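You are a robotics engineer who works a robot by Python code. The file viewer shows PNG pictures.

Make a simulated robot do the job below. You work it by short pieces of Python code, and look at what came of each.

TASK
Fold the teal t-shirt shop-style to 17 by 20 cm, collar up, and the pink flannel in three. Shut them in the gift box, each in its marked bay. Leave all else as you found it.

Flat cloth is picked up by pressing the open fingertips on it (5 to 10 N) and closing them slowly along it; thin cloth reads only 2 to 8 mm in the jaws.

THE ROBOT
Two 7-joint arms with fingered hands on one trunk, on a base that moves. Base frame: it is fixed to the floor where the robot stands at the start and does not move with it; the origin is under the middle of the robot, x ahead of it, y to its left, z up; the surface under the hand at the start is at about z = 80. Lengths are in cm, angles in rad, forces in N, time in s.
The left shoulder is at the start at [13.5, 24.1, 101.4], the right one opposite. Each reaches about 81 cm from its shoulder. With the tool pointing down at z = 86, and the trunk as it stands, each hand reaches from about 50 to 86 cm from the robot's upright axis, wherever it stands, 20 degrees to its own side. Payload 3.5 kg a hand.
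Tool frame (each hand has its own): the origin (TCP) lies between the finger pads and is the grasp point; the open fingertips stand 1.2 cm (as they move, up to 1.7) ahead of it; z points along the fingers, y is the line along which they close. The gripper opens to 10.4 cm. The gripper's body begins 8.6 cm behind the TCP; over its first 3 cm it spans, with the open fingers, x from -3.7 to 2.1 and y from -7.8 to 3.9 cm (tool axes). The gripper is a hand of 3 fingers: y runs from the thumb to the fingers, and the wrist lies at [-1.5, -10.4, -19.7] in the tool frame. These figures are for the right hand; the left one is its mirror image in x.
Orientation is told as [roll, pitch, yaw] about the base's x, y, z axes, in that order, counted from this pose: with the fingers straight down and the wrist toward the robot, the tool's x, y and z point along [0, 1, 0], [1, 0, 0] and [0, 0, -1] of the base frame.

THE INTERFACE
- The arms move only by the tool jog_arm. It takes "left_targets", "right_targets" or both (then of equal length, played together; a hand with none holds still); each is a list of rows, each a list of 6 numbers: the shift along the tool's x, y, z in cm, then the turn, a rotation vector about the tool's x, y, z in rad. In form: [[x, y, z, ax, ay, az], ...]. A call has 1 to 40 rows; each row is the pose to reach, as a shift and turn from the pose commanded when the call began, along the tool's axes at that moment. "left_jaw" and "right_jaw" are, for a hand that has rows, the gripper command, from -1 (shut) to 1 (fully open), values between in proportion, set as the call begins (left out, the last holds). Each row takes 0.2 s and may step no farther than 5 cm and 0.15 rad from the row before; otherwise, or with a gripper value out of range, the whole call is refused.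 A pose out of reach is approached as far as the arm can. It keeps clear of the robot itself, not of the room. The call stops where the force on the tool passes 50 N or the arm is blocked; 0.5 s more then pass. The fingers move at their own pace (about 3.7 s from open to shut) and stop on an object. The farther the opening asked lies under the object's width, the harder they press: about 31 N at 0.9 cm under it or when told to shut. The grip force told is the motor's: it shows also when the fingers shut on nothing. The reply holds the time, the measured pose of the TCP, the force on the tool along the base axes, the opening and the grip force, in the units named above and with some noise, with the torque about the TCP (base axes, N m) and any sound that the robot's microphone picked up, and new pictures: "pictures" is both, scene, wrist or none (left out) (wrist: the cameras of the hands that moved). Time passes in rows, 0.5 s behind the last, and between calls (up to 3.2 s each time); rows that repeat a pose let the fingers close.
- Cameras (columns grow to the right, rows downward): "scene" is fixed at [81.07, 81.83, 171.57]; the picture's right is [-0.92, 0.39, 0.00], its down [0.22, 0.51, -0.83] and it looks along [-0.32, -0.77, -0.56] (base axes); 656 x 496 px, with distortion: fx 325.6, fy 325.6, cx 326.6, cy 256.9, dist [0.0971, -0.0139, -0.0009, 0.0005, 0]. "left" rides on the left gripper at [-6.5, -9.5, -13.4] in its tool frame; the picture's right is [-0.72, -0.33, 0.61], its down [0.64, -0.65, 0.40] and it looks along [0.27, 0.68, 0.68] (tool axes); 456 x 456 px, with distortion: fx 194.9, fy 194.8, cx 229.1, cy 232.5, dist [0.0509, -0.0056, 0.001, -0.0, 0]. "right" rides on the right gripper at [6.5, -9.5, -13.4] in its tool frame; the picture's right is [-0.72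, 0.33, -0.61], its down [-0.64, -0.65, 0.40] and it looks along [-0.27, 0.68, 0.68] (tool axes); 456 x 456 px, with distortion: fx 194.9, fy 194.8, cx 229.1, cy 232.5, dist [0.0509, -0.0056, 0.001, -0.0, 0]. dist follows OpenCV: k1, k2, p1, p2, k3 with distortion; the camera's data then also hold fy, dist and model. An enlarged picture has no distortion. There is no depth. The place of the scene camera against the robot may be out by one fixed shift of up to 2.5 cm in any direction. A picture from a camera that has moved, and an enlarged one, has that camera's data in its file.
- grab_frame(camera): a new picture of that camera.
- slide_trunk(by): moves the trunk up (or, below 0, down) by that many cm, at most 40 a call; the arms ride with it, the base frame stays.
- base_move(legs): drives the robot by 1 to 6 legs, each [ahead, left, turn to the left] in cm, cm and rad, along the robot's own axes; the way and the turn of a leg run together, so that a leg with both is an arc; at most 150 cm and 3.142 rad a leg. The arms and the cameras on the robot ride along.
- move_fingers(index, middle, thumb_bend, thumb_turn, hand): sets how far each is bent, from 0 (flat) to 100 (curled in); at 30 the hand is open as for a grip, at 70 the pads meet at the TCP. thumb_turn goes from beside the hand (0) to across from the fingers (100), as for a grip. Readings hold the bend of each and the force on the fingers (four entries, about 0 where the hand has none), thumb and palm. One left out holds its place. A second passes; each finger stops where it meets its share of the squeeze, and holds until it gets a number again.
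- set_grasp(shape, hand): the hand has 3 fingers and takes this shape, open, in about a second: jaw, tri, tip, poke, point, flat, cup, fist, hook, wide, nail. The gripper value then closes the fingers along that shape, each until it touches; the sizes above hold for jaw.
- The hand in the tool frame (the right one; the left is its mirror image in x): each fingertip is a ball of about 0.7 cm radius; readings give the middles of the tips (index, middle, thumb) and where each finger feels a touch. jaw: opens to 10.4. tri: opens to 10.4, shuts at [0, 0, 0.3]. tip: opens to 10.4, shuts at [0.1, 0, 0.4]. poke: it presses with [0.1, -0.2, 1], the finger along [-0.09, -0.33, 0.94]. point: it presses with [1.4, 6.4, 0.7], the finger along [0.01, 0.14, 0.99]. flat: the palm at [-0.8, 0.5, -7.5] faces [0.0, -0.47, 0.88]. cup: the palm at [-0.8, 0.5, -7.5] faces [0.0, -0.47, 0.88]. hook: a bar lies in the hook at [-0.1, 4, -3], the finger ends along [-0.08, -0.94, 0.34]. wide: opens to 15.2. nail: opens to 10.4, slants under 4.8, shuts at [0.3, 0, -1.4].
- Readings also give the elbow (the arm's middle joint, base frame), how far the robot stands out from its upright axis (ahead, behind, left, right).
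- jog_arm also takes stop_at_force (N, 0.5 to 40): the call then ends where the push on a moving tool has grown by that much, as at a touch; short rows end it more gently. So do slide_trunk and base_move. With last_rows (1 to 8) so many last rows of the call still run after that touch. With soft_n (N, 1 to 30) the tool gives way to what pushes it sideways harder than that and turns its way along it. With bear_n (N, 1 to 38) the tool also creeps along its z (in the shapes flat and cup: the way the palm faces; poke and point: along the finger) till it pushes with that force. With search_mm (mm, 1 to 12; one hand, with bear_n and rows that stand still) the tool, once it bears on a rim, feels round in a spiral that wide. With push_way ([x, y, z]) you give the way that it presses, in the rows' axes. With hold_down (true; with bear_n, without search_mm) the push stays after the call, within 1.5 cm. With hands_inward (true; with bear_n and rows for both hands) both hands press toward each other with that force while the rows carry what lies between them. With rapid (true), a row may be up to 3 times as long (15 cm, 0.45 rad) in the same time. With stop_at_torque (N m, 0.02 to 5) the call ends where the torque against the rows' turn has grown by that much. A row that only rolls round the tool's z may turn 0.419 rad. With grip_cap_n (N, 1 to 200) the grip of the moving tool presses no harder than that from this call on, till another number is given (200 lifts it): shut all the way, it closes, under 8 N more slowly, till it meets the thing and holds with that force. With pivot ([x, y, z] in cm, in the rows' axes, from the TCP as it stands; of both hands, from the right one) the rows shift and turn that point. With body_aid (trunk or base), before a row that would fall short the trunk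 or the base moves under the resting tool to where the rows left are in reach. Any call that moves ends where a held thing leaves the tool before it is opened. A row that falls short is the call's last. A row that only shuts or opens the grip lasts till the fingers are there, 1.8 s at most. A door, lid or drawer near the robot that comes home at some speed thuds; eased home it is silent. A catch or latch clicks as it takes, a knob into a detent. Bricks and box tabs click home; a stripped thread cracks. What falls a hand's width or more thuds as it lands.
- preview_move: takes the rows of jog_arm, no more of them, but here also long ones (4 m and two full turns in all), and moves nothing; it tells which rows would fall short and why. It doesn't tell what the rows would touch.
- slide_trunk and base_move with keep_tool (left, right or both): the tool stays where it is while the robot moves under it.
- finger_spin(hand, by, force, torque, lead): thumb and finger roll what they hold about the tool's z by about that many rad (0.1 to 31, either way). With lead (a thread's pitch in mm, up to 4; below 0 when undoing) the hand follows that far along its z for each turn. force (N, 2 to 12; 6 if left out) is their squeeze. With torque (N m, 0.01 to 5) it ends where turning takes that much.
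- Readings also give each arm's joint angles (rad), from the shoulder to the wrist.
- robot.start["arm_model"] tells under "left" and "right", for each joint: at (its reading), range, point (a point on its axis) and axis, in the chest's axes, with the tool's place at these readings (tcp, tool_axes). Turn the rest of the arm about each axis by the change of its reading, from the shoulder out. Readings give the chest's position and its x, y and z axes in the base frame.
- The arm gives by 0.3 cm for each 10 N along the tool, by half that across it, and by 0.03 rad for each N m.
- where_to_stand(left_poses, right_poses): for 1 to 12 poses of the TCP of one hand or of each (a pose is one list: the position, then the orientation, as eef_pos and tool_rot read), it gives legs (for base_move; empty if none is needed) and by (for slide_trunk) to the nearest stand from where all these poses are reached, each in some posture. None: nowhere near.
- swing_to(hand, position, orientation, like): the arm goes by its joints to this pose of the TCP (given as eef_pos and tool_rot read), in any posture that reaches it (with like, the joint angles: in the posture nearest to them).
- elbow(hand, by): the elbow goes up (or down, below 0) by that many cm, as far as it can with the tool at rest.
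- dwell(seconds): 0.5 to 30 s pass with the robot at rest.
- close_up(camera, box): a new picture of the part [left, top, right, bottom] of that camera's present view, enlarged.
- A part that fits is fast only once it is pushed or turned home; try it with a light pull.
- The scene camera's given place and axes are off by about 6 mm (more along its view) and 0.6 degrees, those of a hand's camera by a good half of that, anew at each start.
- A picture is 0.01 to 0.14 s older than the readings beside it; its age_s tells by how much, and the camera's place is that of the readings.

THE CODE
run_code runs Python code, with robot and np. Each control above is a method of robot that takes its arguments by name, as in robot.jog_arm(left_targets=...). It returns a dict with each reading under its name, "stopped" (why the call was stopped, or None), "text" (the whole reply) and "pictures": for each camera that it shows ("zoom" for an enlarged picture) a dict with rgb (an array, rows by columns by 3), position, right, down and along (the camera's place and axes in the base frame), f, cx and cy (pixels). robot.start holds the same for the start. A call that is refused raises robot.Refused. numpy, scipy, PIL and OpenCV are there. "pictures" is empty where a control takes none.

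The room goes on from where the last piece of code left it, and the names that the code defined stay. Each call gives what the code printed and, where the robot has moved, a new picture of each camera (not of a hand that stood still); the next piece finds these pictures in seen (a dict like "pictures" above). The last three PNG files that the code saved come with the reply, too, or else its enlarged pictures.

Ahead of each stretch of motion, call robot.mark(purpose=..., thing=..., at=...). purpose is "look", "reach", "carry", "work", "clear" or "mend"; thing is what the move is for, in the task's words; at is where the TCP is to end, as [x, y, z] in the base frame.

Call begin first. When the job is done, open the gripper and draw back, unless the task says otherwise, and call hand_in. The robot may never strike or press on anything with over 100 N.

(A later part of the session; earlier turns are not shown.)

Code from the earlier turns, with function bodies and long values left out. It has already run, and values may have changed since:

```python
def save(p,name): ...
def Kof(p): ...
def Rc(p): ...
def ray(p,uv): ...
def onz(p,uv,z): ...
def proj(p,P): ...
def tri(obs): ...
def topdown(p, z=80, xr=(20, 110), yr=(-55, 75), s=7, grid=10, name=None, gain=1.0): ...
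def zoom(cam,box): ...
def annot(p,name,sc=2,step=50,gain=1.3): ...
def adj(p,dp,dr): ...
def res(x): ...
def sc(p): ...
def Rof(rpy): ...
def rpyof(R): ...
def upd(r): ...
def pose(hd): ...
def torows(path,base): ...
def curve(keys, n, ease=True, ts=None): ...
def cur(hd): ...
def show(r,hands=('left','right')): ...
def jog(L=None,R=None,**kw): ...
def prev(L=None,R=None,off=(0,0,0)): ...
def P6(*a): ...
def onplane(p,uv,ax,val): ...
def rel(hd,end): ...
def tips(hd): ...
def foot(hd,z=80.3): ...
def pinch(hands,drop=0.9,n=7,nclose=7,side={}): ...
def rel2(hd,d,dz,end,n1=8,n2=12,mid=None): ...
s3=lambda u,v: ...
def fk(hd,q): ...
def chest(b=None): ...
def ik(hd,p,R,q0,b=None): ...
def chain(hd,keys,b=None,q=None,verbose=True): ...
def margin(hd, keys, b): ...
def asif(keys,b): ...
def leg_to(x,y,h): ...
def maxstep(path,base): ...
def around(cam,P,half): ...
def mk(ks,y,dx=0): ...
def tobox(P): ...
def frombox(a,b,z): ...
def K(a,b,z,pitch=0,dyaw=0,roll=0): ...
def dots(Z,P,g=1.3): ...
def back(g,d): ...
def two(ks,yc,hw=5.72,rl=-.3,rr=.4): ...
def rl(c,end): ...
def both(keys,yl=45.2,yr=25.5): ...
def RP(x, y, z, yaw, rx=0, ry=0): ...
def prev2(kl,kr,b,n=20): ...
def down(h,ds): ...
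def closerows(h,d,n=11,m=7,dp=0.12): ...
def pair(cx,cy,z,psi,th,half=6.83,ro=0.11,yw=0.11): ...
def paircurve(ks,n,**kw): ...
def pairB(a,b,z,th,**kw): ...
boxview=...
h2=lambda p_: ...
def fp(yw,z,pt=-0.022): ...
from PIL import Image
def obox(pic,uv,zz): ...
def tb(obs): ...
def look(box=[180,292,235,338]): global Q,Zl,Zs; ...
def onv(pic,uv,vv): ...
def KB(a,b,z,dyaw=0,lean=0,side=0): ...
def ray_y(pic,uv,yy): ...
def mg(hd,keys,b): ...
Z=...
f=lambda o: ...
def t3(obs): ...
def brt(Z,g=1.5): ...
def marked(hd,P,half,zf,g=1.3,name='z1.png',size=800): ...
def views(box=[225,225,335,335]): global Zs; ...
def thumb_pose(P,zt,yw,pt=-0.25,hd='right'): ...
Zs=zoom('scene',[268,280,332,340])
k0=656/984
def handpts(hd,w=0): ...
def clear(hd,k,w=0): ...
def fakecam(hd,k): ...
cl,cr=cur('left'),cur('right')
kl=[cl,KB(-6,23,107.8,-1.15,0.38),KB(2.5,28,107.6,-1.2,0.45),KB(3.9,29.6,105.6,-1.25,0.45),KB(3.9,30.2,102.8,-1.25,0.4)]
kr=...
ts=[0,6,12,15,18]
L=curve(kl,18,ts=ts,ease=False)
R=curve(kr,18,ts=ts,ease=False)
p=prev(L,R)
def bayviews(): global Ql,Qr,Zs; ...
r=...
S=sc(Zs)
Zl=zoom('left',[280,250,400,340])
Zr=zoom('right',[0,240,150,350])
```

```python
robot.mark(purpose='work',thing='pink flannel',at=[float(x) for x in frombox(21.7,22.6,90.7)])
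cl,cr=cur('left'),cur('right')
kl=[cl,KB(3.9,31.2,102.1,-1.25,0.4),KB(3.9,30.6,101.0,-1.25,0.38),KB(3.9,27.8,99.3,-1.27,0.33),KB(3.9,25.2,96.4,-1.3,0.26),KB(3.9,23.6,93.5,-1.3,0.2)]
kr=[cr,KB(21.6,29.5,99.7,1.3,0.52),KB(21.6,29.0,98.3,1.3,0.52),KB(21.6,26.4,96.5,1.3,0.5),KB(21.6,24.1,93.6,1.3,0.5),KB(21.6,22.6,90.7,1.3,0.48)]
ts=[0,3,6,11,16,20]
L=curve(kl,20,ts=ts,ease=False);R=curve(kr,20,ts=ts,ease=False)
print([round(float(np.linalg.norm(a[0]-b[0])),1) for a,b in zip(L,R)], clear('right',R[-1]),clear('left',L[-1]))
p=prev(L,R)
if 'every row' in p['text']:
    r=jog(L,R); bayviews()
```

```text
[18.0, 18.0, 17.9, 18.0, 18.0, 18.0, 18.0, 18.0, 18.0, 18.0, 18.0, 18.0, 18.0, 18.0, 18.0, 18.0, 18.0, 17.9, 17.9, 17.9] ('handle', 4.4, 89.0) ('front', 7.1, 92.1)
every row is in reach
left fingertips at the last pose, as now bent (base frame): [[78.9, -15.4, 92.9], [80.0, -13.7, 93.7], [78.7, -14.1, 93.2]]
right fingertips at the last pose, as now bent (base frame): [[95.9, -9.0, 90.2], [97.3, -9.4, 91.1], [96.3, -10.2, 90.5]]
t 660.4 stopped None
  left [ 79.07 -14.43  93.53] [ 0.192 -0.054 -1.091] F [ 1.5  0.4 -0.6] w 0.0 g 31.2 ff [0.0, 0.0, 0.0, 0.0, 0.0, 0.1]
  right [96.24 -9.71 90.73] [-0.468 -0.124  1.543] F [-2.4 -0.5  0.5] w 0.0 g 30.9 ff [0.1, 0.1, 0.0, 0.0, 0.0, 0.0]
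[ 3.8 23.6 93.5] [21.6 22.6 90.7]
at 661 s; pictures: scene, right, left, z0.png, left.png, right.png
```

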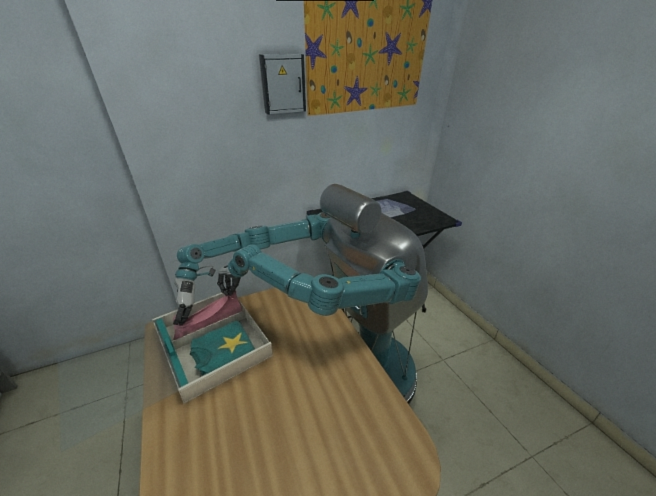

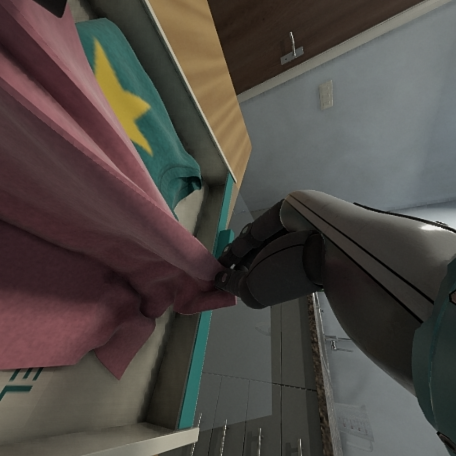

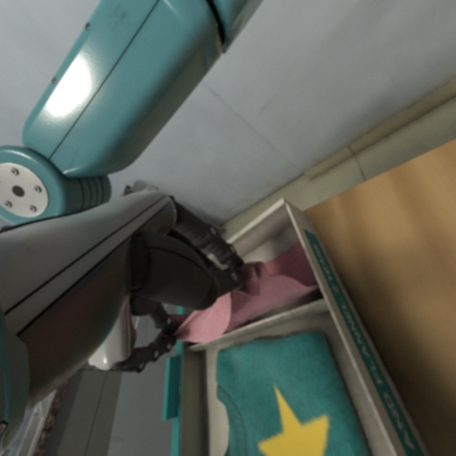

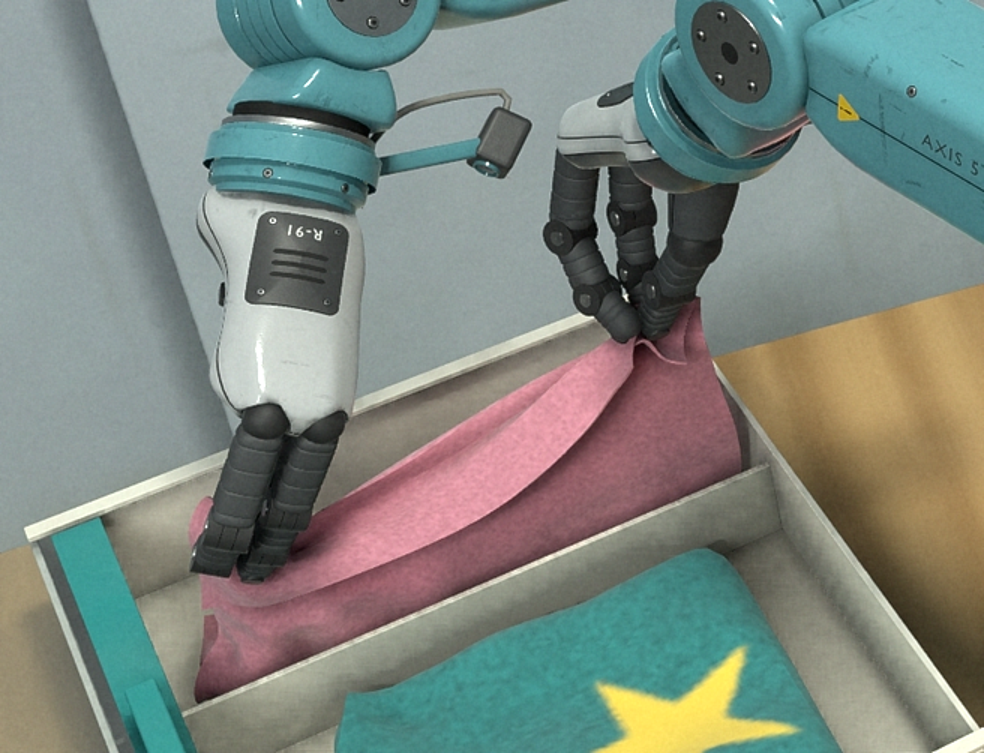

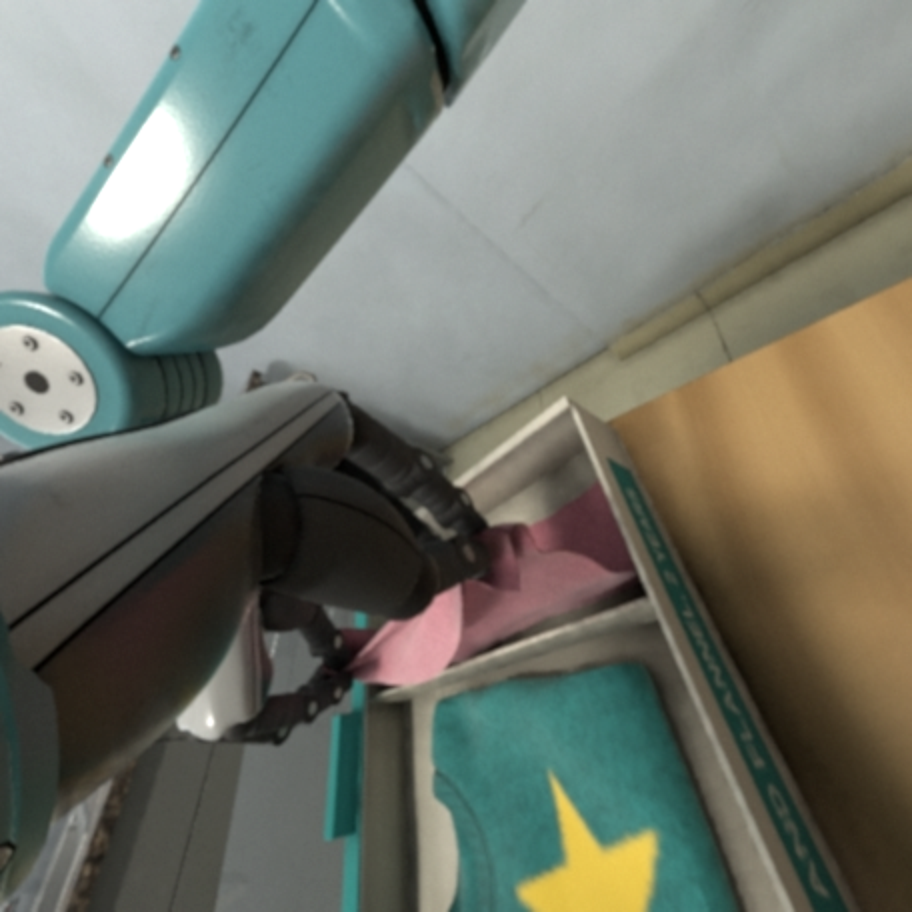

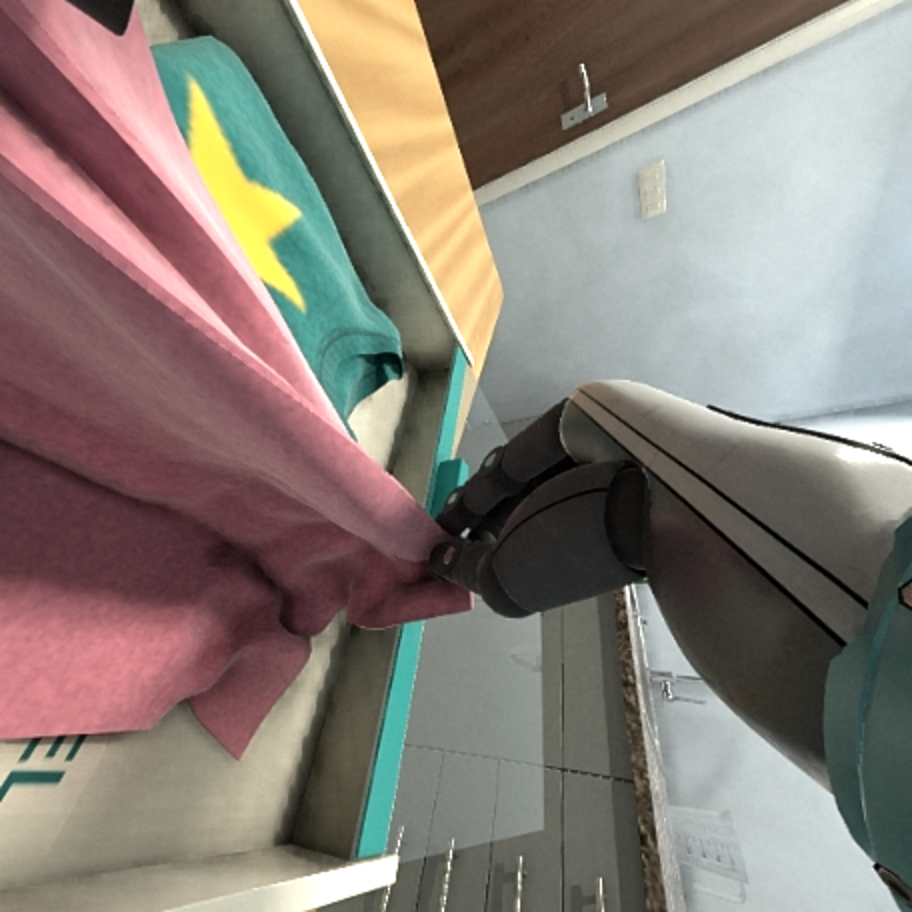

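```python
Zr=zoom('right',[0,200,200,400]); Image.fromarray(brt(Zr,2.2)).resize((900,900),Image.BICUBIC).save('z2.png')
boxview(Qr,80.6,'t1.png',2.0,(8,29),(18,36),34)
Zl=zoom('left',[230,220,340,330]); Image.fromarray(brt(Zl,1.6)).resize((900,900),Image.BICUBIC).save('z1.png')
for uv in [(0,737),(150,730),(188,700),(238,758),(312,650),(0,440),(120,490),(270,575),(310,635)]: print(uv,obox(Qr,(uv[0]/2,uv[1]/2),80.6))
for uv in [(598,485),(530,525),(635,578),(590,600)]: print('L',uv,obox(Ql,(uv[0]/2,uv[1]/2),80.6),obox(Ql,(uv[0]/2,uv[1]/2),82.5))
```

```text
(0, 737) [15.3 30.8 80.6]
(150, 730) [19.4 30.4 80.6]
(188, 700) [20.3 29.3 80.6]
(238, 758) [23.8 31.  80.6]
(312, 650) [26.  26.2 80.6]
(0, 440) [10.4 23.6 80.6]
(120, 490) [13.7 23.4 80.6]
(270, 575) [21.5 23.7 80.6]
(310, 635) [25.5 25.6 80.6]
L (598, 485) [ 2.9 30.4 80.6] [ 2.1 29.3 82.5]
L (530, 525) [ 9.5 30.3 80.6] [ 8.1 29.2 82.5]
L (635, 578) [ 3.  23.6 80.6] [ 2.2 23.  82.5]
L (590, 600) [ 6.4 23.3 80.6] [ 5.3 22.8 82.5]
at 661 s; pictures: z2.png, t1.png, z1.png
```

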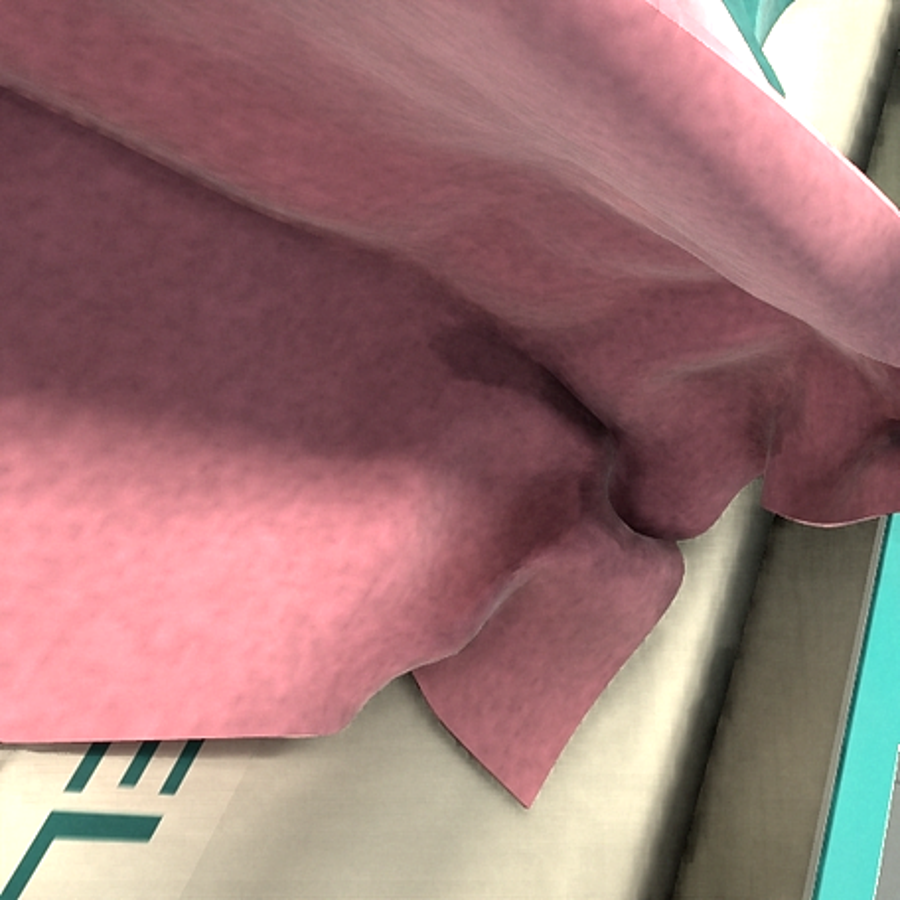

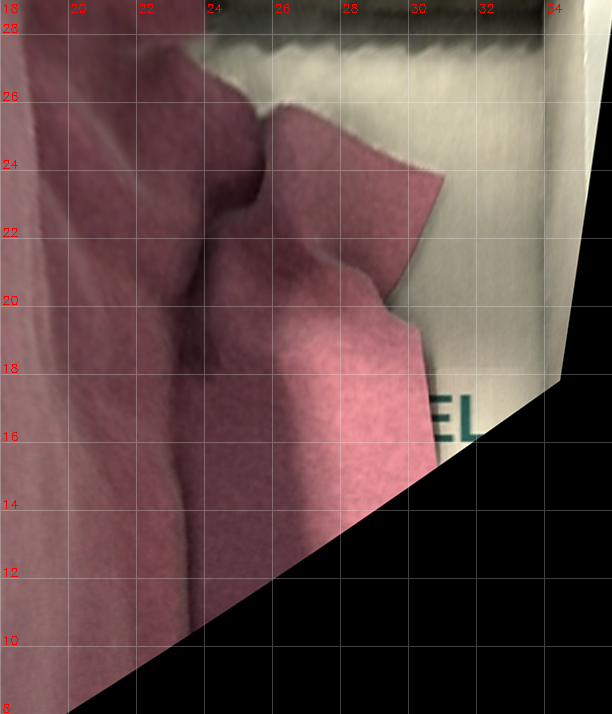

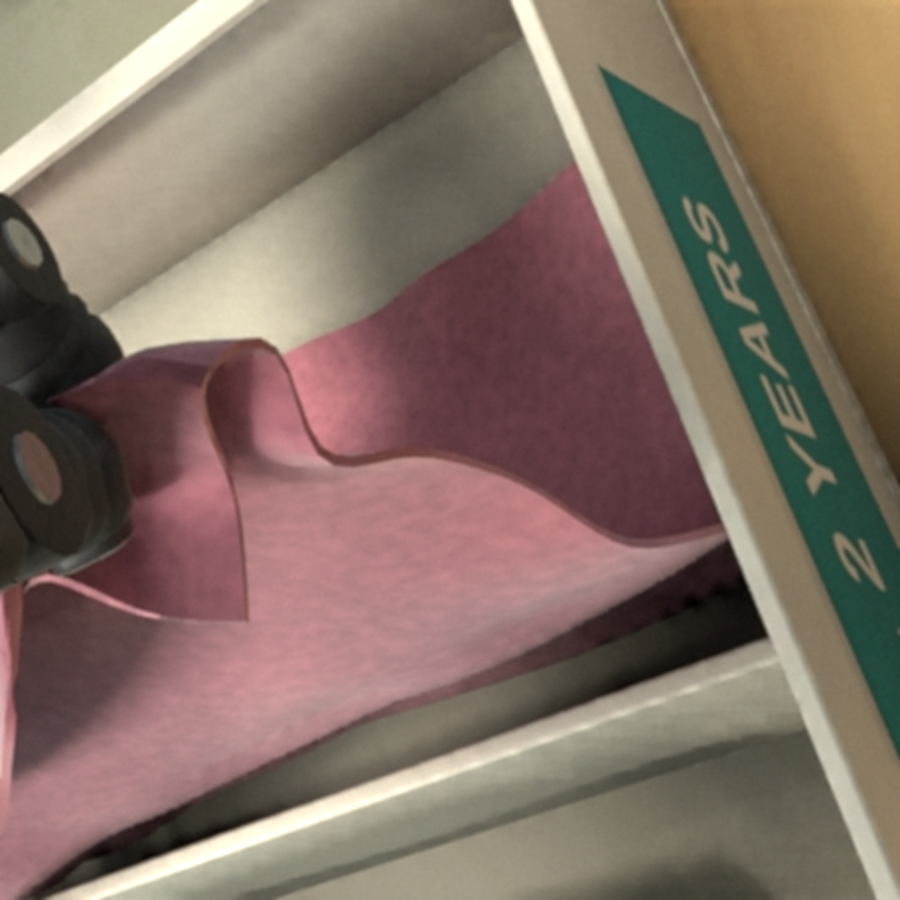

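```python
robot.mark(purpose='work',thing='pink flannel',at=[float(x) for x in frombox(21.6,29.9,83.6)])
cl,cr=cur('left'),cur('right')
kl=[cl,KB(3.9,23.9,92.2,-1.3,0.18),KB(3.9,26.3,89.8,-1.32,0.12,-0.15),KB(3.9,28.7,87.8,-1.34,0.08,-0.3),KB(3.9,30.4,86.3,-1.35,0.05,-0.4)]
kr=[cr,KB(21.5,23.0,89.4,1.3,0.47),KB(21.5,25.5,87.0,1.3,0.46,-0.08),KB(21.5,28.1,85.0,1.28,0.45,-0.15),KB(21.5,29.9,83.7,1.27,0.45,-0.22)]
ts=[0,3,8,13,18]
L=curve(kl,18,ts=ts,ease=False);R=curve(kr,18,ts=ts,ease=False)
print([round(float(np.linalg.norm(a[0]-b[0])),1) for a,b in zip(L,R)], [clear('right',x) for x in R[-6::2]+R[-1:]],[clear('left',x) for x in L[-6::2]+L[-1:]])
p=prev(L,R)
if 'every row' in p['text'] and clear('right',R[-1])[1]>0.6 and clear('left',L[-1])[1]>0.6:
    r=jog(L,R); bayviews()
```

```text
[18.0, 17.9, 17.8, 17.8, 17.8, 17.8, 17.8, 17.8, 17.8, 17.8, 17.8, 17.8, 17.8, 17.8, 17.8, 17.8, 17.8, 17.8] [('bar', 1.8, 83.3), ('bar', 1.9, 82.7), ('rail', 1.3, 82.2), ('rail', 1.0, 82.0)] [('front', 2.3, 86.6), ('front', 2.0, 86.0), ('rail', 1.3, 85.4), ('rail', 0.9, 85.1)]
every row is in reach
left fingertips at the last pose, as now bent (base frame): [[80.2, -22.2, 86.1], [81.5, -20.4, 86.1], [80.2, -20.8, 85.9]]
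right fingertips at the last pose, as now bent (base frame): [[97.3, -16.3, 83.0], [98.7, -16.6, 84.0], [97.6, -17.4, 83.5]]
t 664.6 stopped None
  left [ 80.55 -21.03  86.26] [-0.045 -0.396 -1.138] F [ 1.5  1.5 -0.3] w 0.0 g 31.2 ff [0.0, 0.0, 0.1, 0.0, 0.0, 0.1]
  right [ 97.66 -16.8   83.68] [-0.49   0.052  1.414] F [-1.8 -0.4  0. ] w 0.0 g 30.5 ff [0.0, 0.0, 0.1, 0.1, 0.0, 0.0]
[ 3.9 30.4 86.3] [21.5 29.8 83.7]
at 665 s; pictures: scene, right, left, z0.png, left.png, right.png
```

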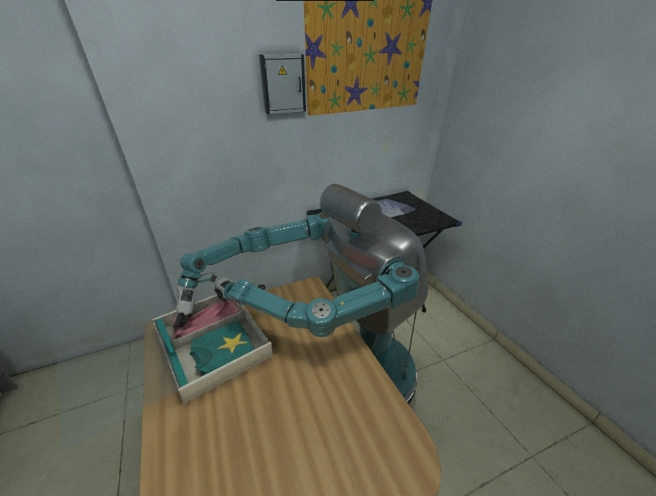

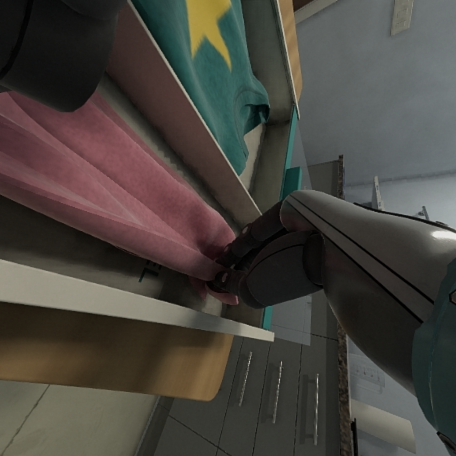

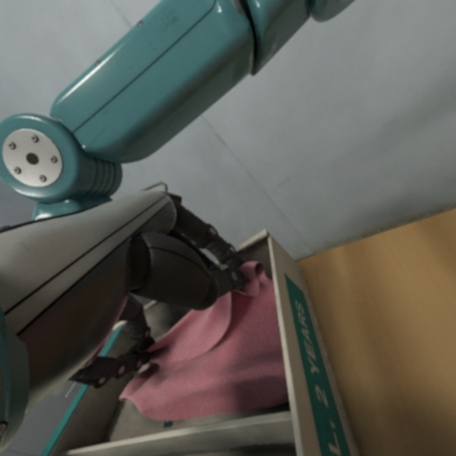

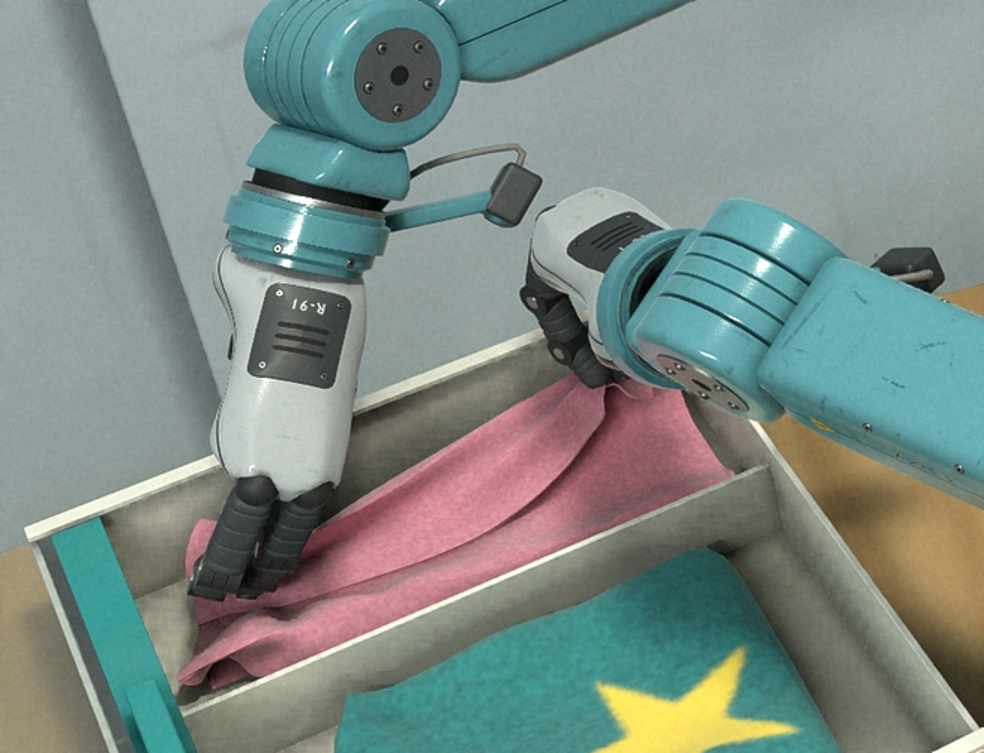

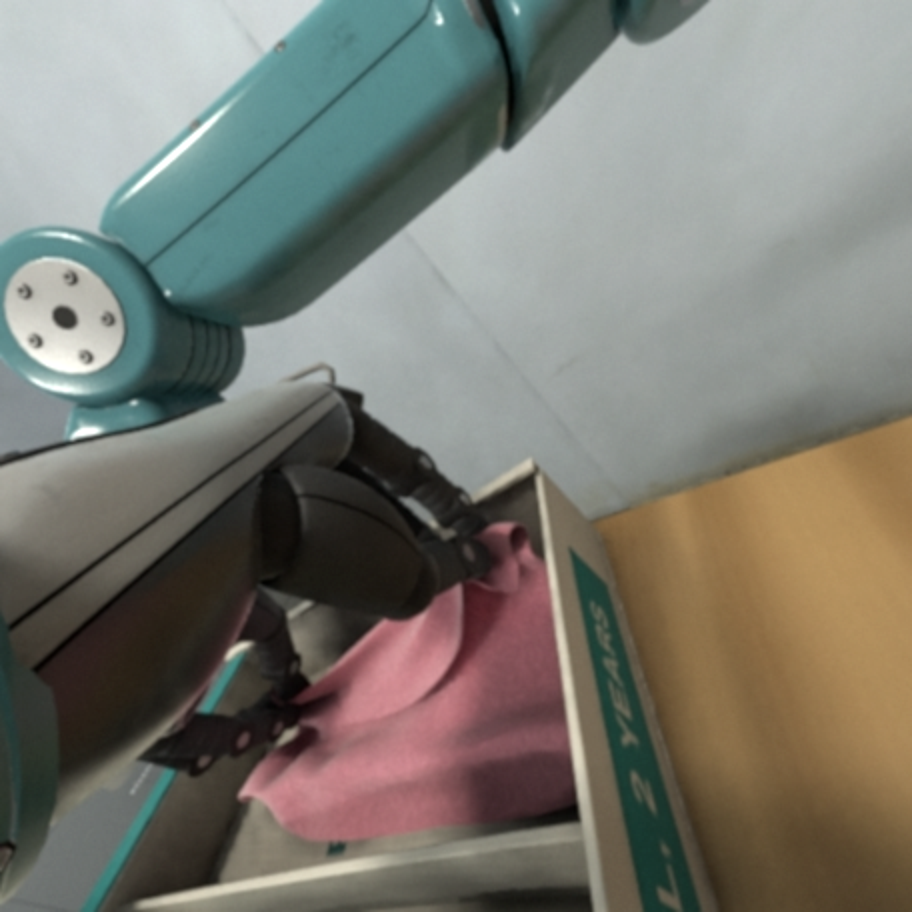

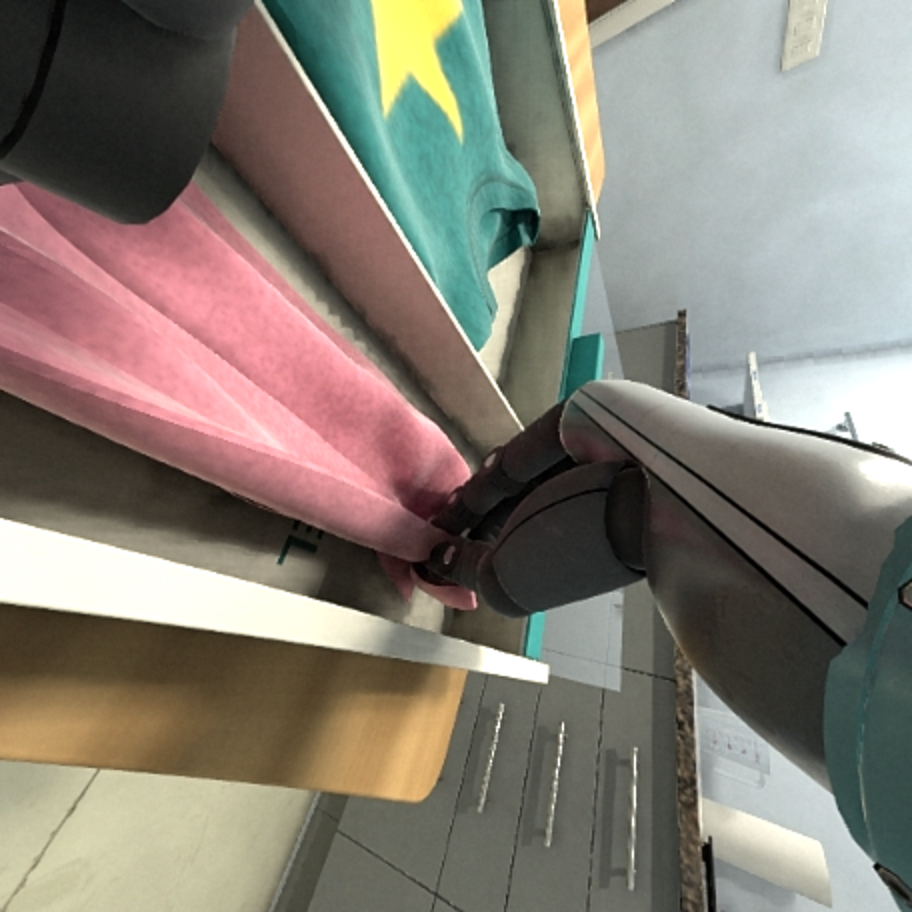

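```python
a=boxview(Ql,81.5,'t0.png',1.5,(-1,29),(19,36),28); b=boxview(Qr,81.5,'t0.png',2.0,(-1,29),(19,36),28)
Image.fromarray(np.hstack([np.array(a),np.array(b)])).save('td.png')
Zl=zoom('left',[110,240,300,430]); Image.fromarray(brt(Zl,1.6)).resize((900,900),Image.BICUBIC).save('z1.png')
Z=zoom('scene',[168,306,208,344]); Image.fromarray(brt(Z,1.6)).save('z0.png')
```

```text
Traceback (most recent call last):
  File "code283", line 2, in <module>
    Image.fromarray(np.hstack([np.array(a),np.array(b)])).save('td.png')
    ~~~~~~~~~~~~~~~^^^^^^^^^^^^^^^^^^^^^^^^^^^^^^^^^^^^^^
TypeError: Cannot handle this data type: (1, 1), |O
at 665 s; pictures: t0.png
```

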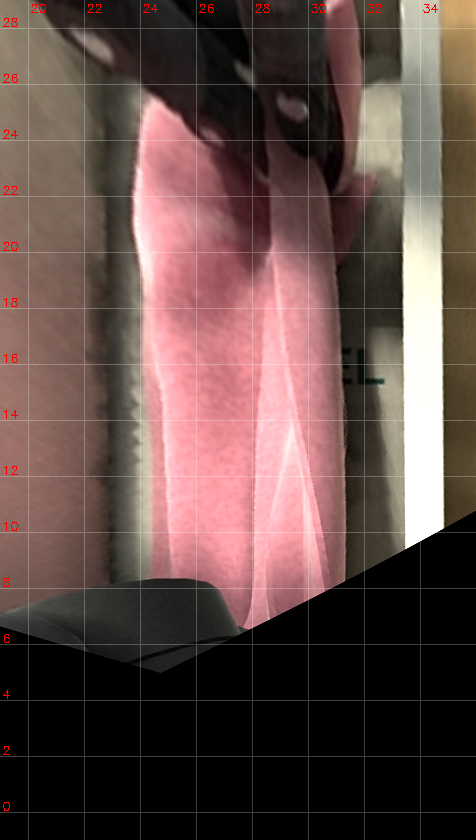

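```python
boxview(Ql,81.5,'t0.png',1.5,(-1,29),(19,36),28)
Zl=zoom('left',[110,240,300,430]); Image.fromarray(brt(Zl,1.6)).resize((900,900),Image.BICUBIC).save('z1.png')
Z=zoom('scene',[168,306,208,344]); Image.fromarray(brt(Z,1.6)).save('z0.png')
for uv in [(575,806),(470,822),(380,836),(310,838),(240,797)]: print('nose',uv,obox(Ql,(uv[0]/2,uv[1]/2),81.0),obox(Ql,(uv[0]/2,uv[1]/2),81.6))
```

```text
nose (575, 806) [ 3.4 22.8 81. ] [ 3.  22.6 81.6]
nose (470, 822) [ 7.7 22.9 81. ] [ 7.2 22.7 81.6]
nose (380, 836) [12.7 23.  81. ] [11.9 22.8 81.6]
nose (310, 838) [17.9 23.4 81. ] [16.9 23.2 81.6]
nose (240, 797) [27.3 26.2 81. ] [25.9 25.9 81.6]
at 665 s; pictures: t0.png, z1.png, z0.png
```

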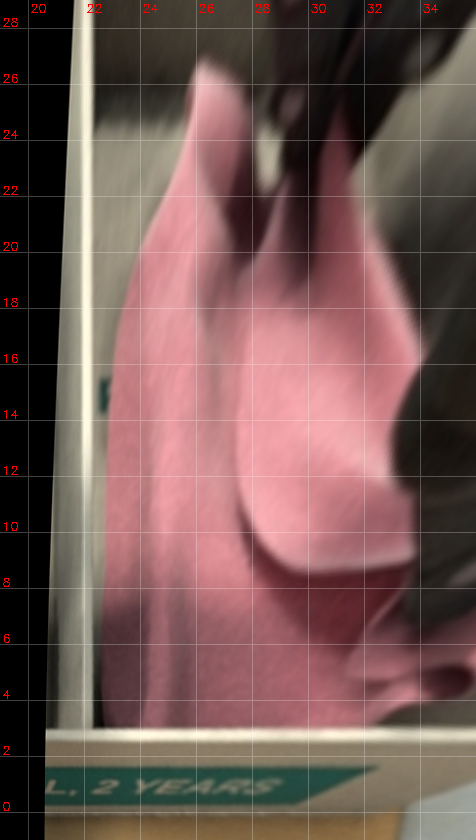

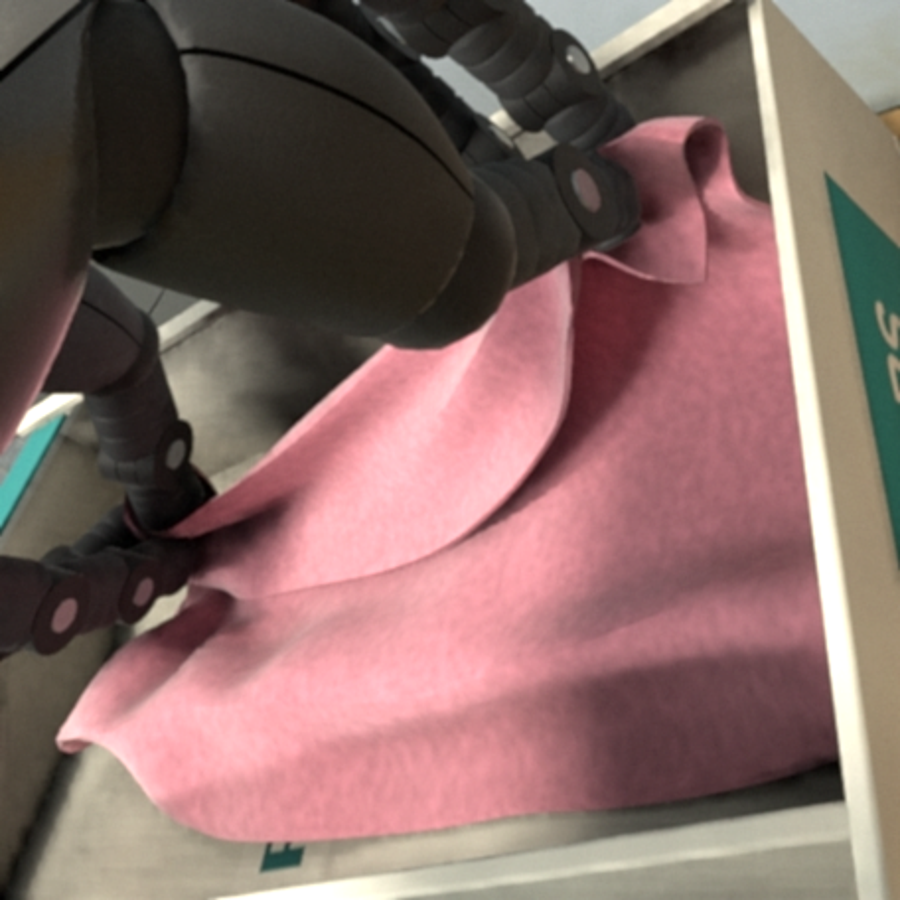

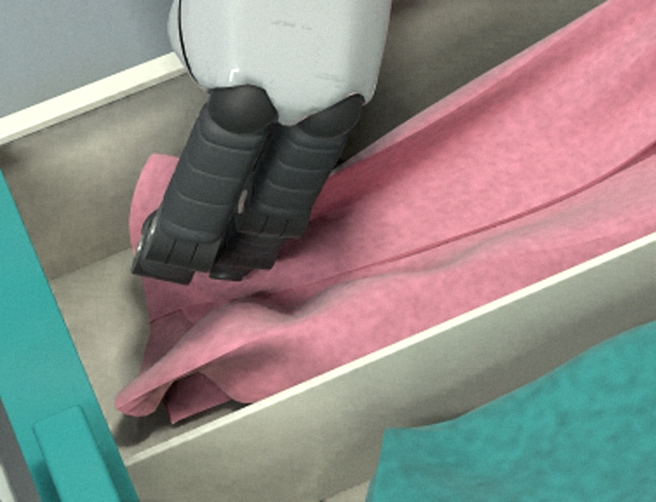

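```python
cl,cr=cur('left'),cur('right')
kl=[cl,KB(3.9,30.3,85.3,-1.35,0.05,-0.36),KB(3.9,29.0,84.3,-1.35,0.03,-0.1),KB(3.9,27.5,83.6,-1.35,0.0,0.15)]
kr=[cr,KB(21.5,29.7,83.5,1.27,0.45,-0.18),KB(21.5,29.2,83.4,1.27,0.43,0.0),KB(21.5,28.6,83.5,1.27,0.4,0.15)]
ts=[0,3,7,11]
L=curve(kl,11,ts=ts,ease=False);R=curve(kr,11,ts=ts,ease=False)
print([round(float(np.linalg.norm(a[0]-b[0])),1) for a,b in zip(L,R)], [clear('right',x) for x in R],[clear('left',x) for x in L])
p=prev(L,R)
if 'every row' in p['text'] and min(clear('right',x)[1] for x in R)>0.4 and min(clear('left',x)[1] for x in L)>0.4:
    robot.mark(purpose='work',thing='pink flannel',at=[float(x) for x in frombox(21.5,28.6,83.5)])
    r=jog(L,R); bayviews()
```

```text
[17.8, 17.7, 17.7, 17.7, 17.7, 17.6, 17.6, 17.6, 17.6, 17.6, 17.6] [('rail', 1.1, 81.9), ('rail', 1.0, 81.9), ('rail', 1.0, 81.8), ('rail', 1.0, 81.8), ('rail', 1.0, 81.8), ('rail', 0.8, 81.7), ('rail', 0.7, 81.7), ('rail', 0.7, 81.8), ('rail', 0.6, 81.8), ('rail', 0.6, 81.8), ('rail', 0.6, 81.9)] [('rail', 0.7, 84.7), ('rail', 0.7, 84.4), ('rail', 0.7, 84.1), ('rail', 0.8, 83.8), ('rail', 1.0, 83.6), ('rail', 1.1, 83.4), ('rail', 1.2, 83.2), ('rail', 1.2, 83.0), ('rail', 1.3, 82.8), ('rail', 1.5, 82.6), ('rail', 1.6, 82.4)]
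every row is in reach
left fingertips at the last pose, as now bent (base frame): [[79.6, -19.1, 83.0], [80.9, -17.5, 83.7], [79.6, -17.9, 83.4]]
right fingertips at the last pose, as now bent (base frame): [[96.9, -15.0, 83.1], [98.4, -15.4, 83.8], [97.4, -16.1, 83.2]]
t 667.5 stopped None
  left [ 79.95 -18.2   83.61] [ 0.033  0.141 -1.145] F [ 0.8 -0.5 -0.3] w 0.0 g 30.6 ff [0.0, 0.1, 0.0, 0.0, 0.1, 0.0]
  right [ 97.35 -15.81  83.43] [-0.368 -0.211  1.543] F [-1.3  0.4  0.1] w 0.0 g 31.3 ff [0.1, 0.0, 0.0, 0.0, 0.1, 0.0]
[ 3.9 27.5 83.6] [21.4 28.8 83.4]
at 667 s; pictures: scene, right, left, z0.png, left.png, right.png
```

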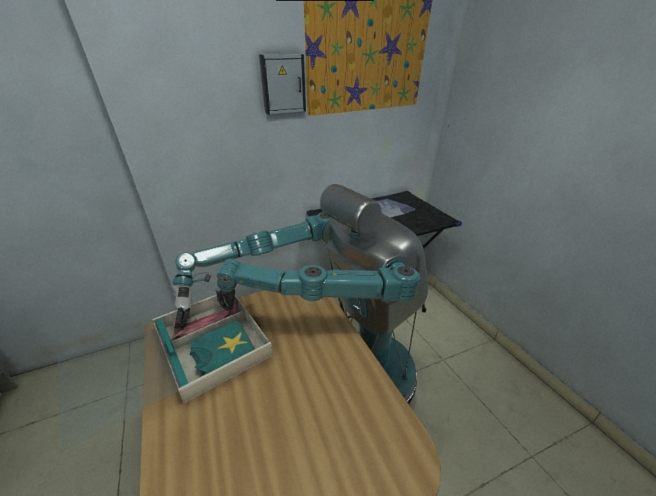

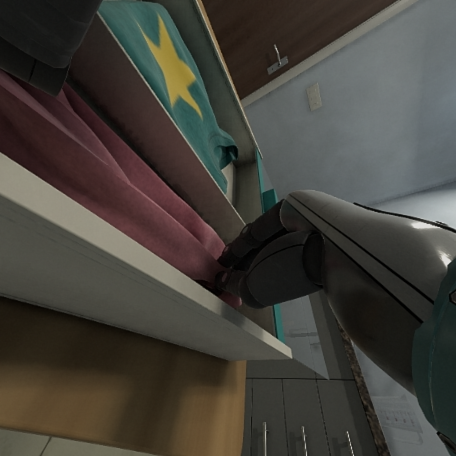

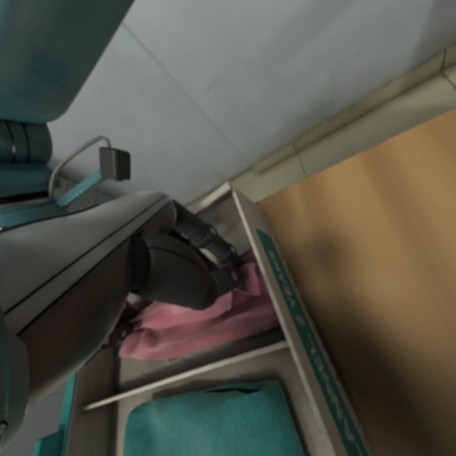

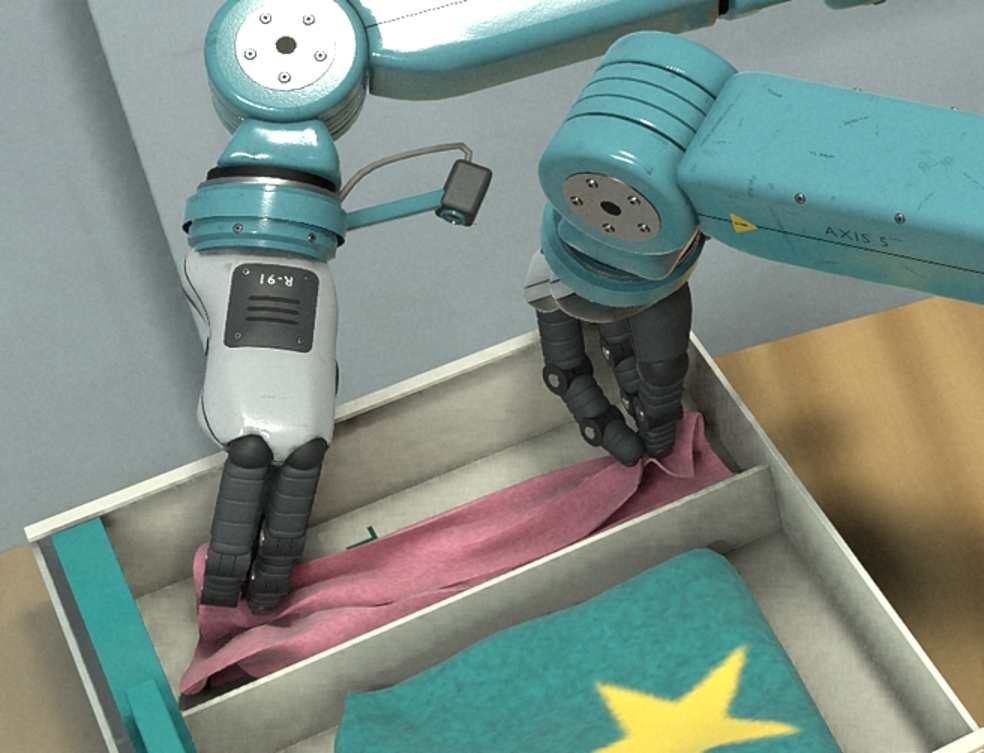

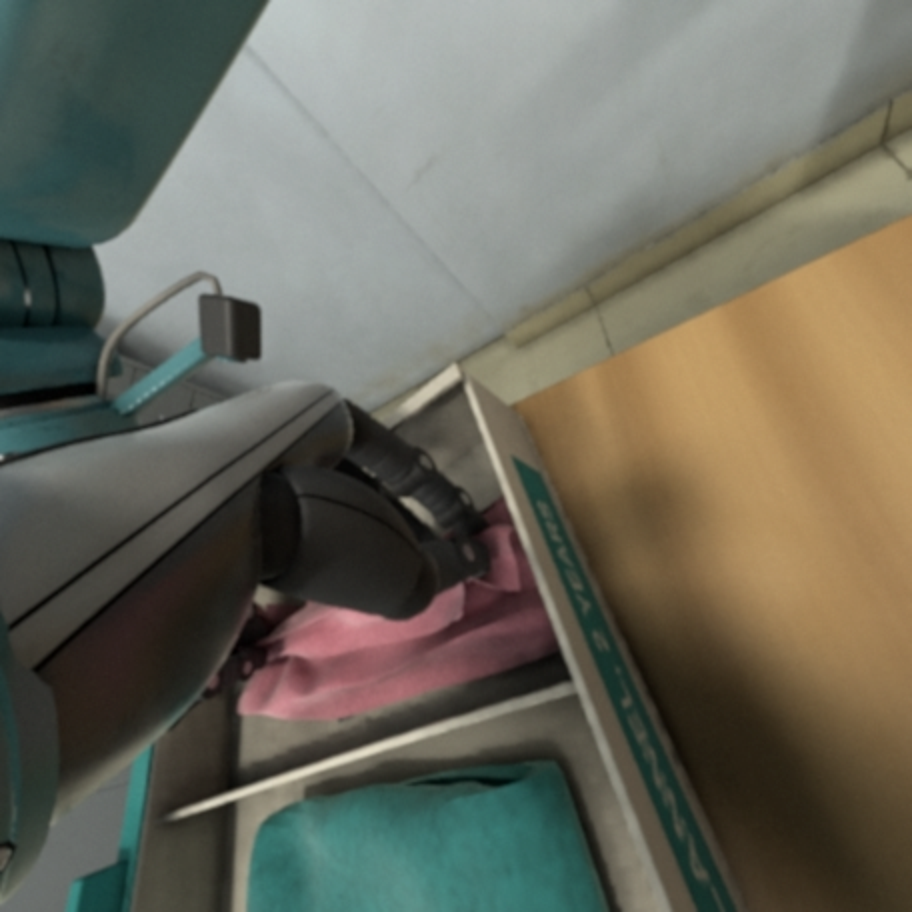

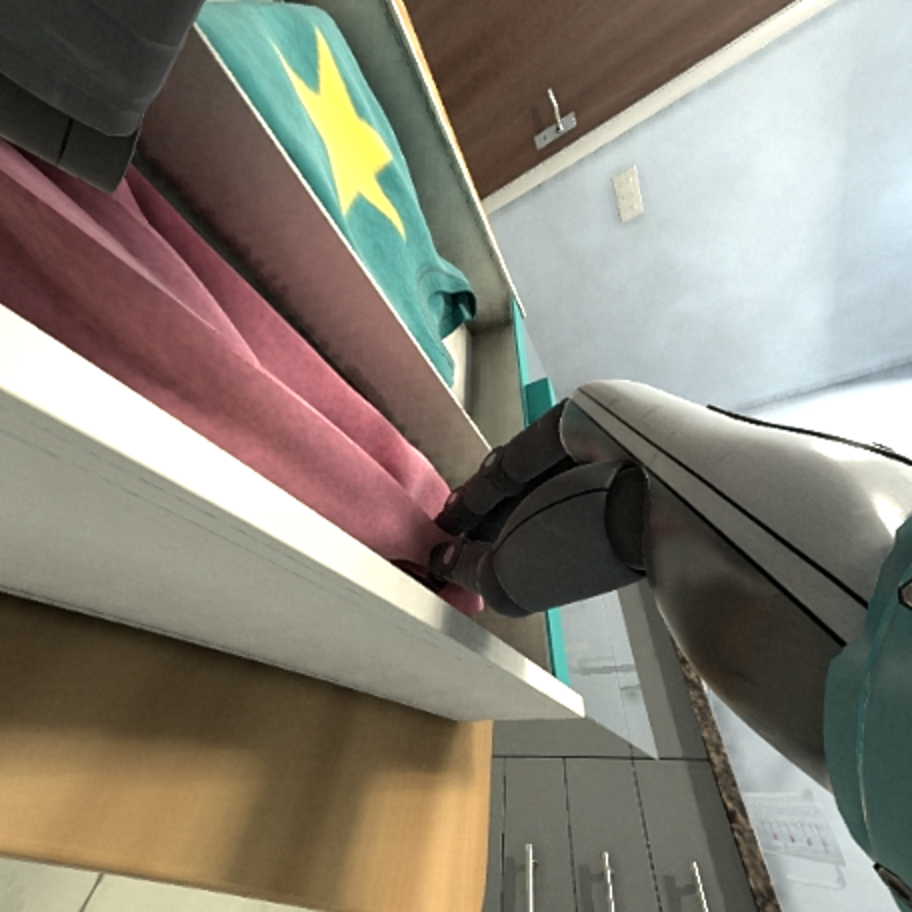

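```python
Z=zoom('scene',[170,305,215,342]); Image.fromarray(brt(Z,1.7)).resize((984,753),Image.BICUBIC).save('z0.png')
Z2=zoom('scene',[200,292,245,329]); Image.fromarray(brt(Z2,1.7)).resize((984,753),Image.BICUBIC).save('z2.png')
Zl=zoom('left',[110,230,290,380]); Image.fromarray(brt(Zl,1.9)).resize((900,900),Image.BICUBIC).save('z1.png')
```

```text
at 667 s; pictures: z0.png, z2.png, z1.png
```

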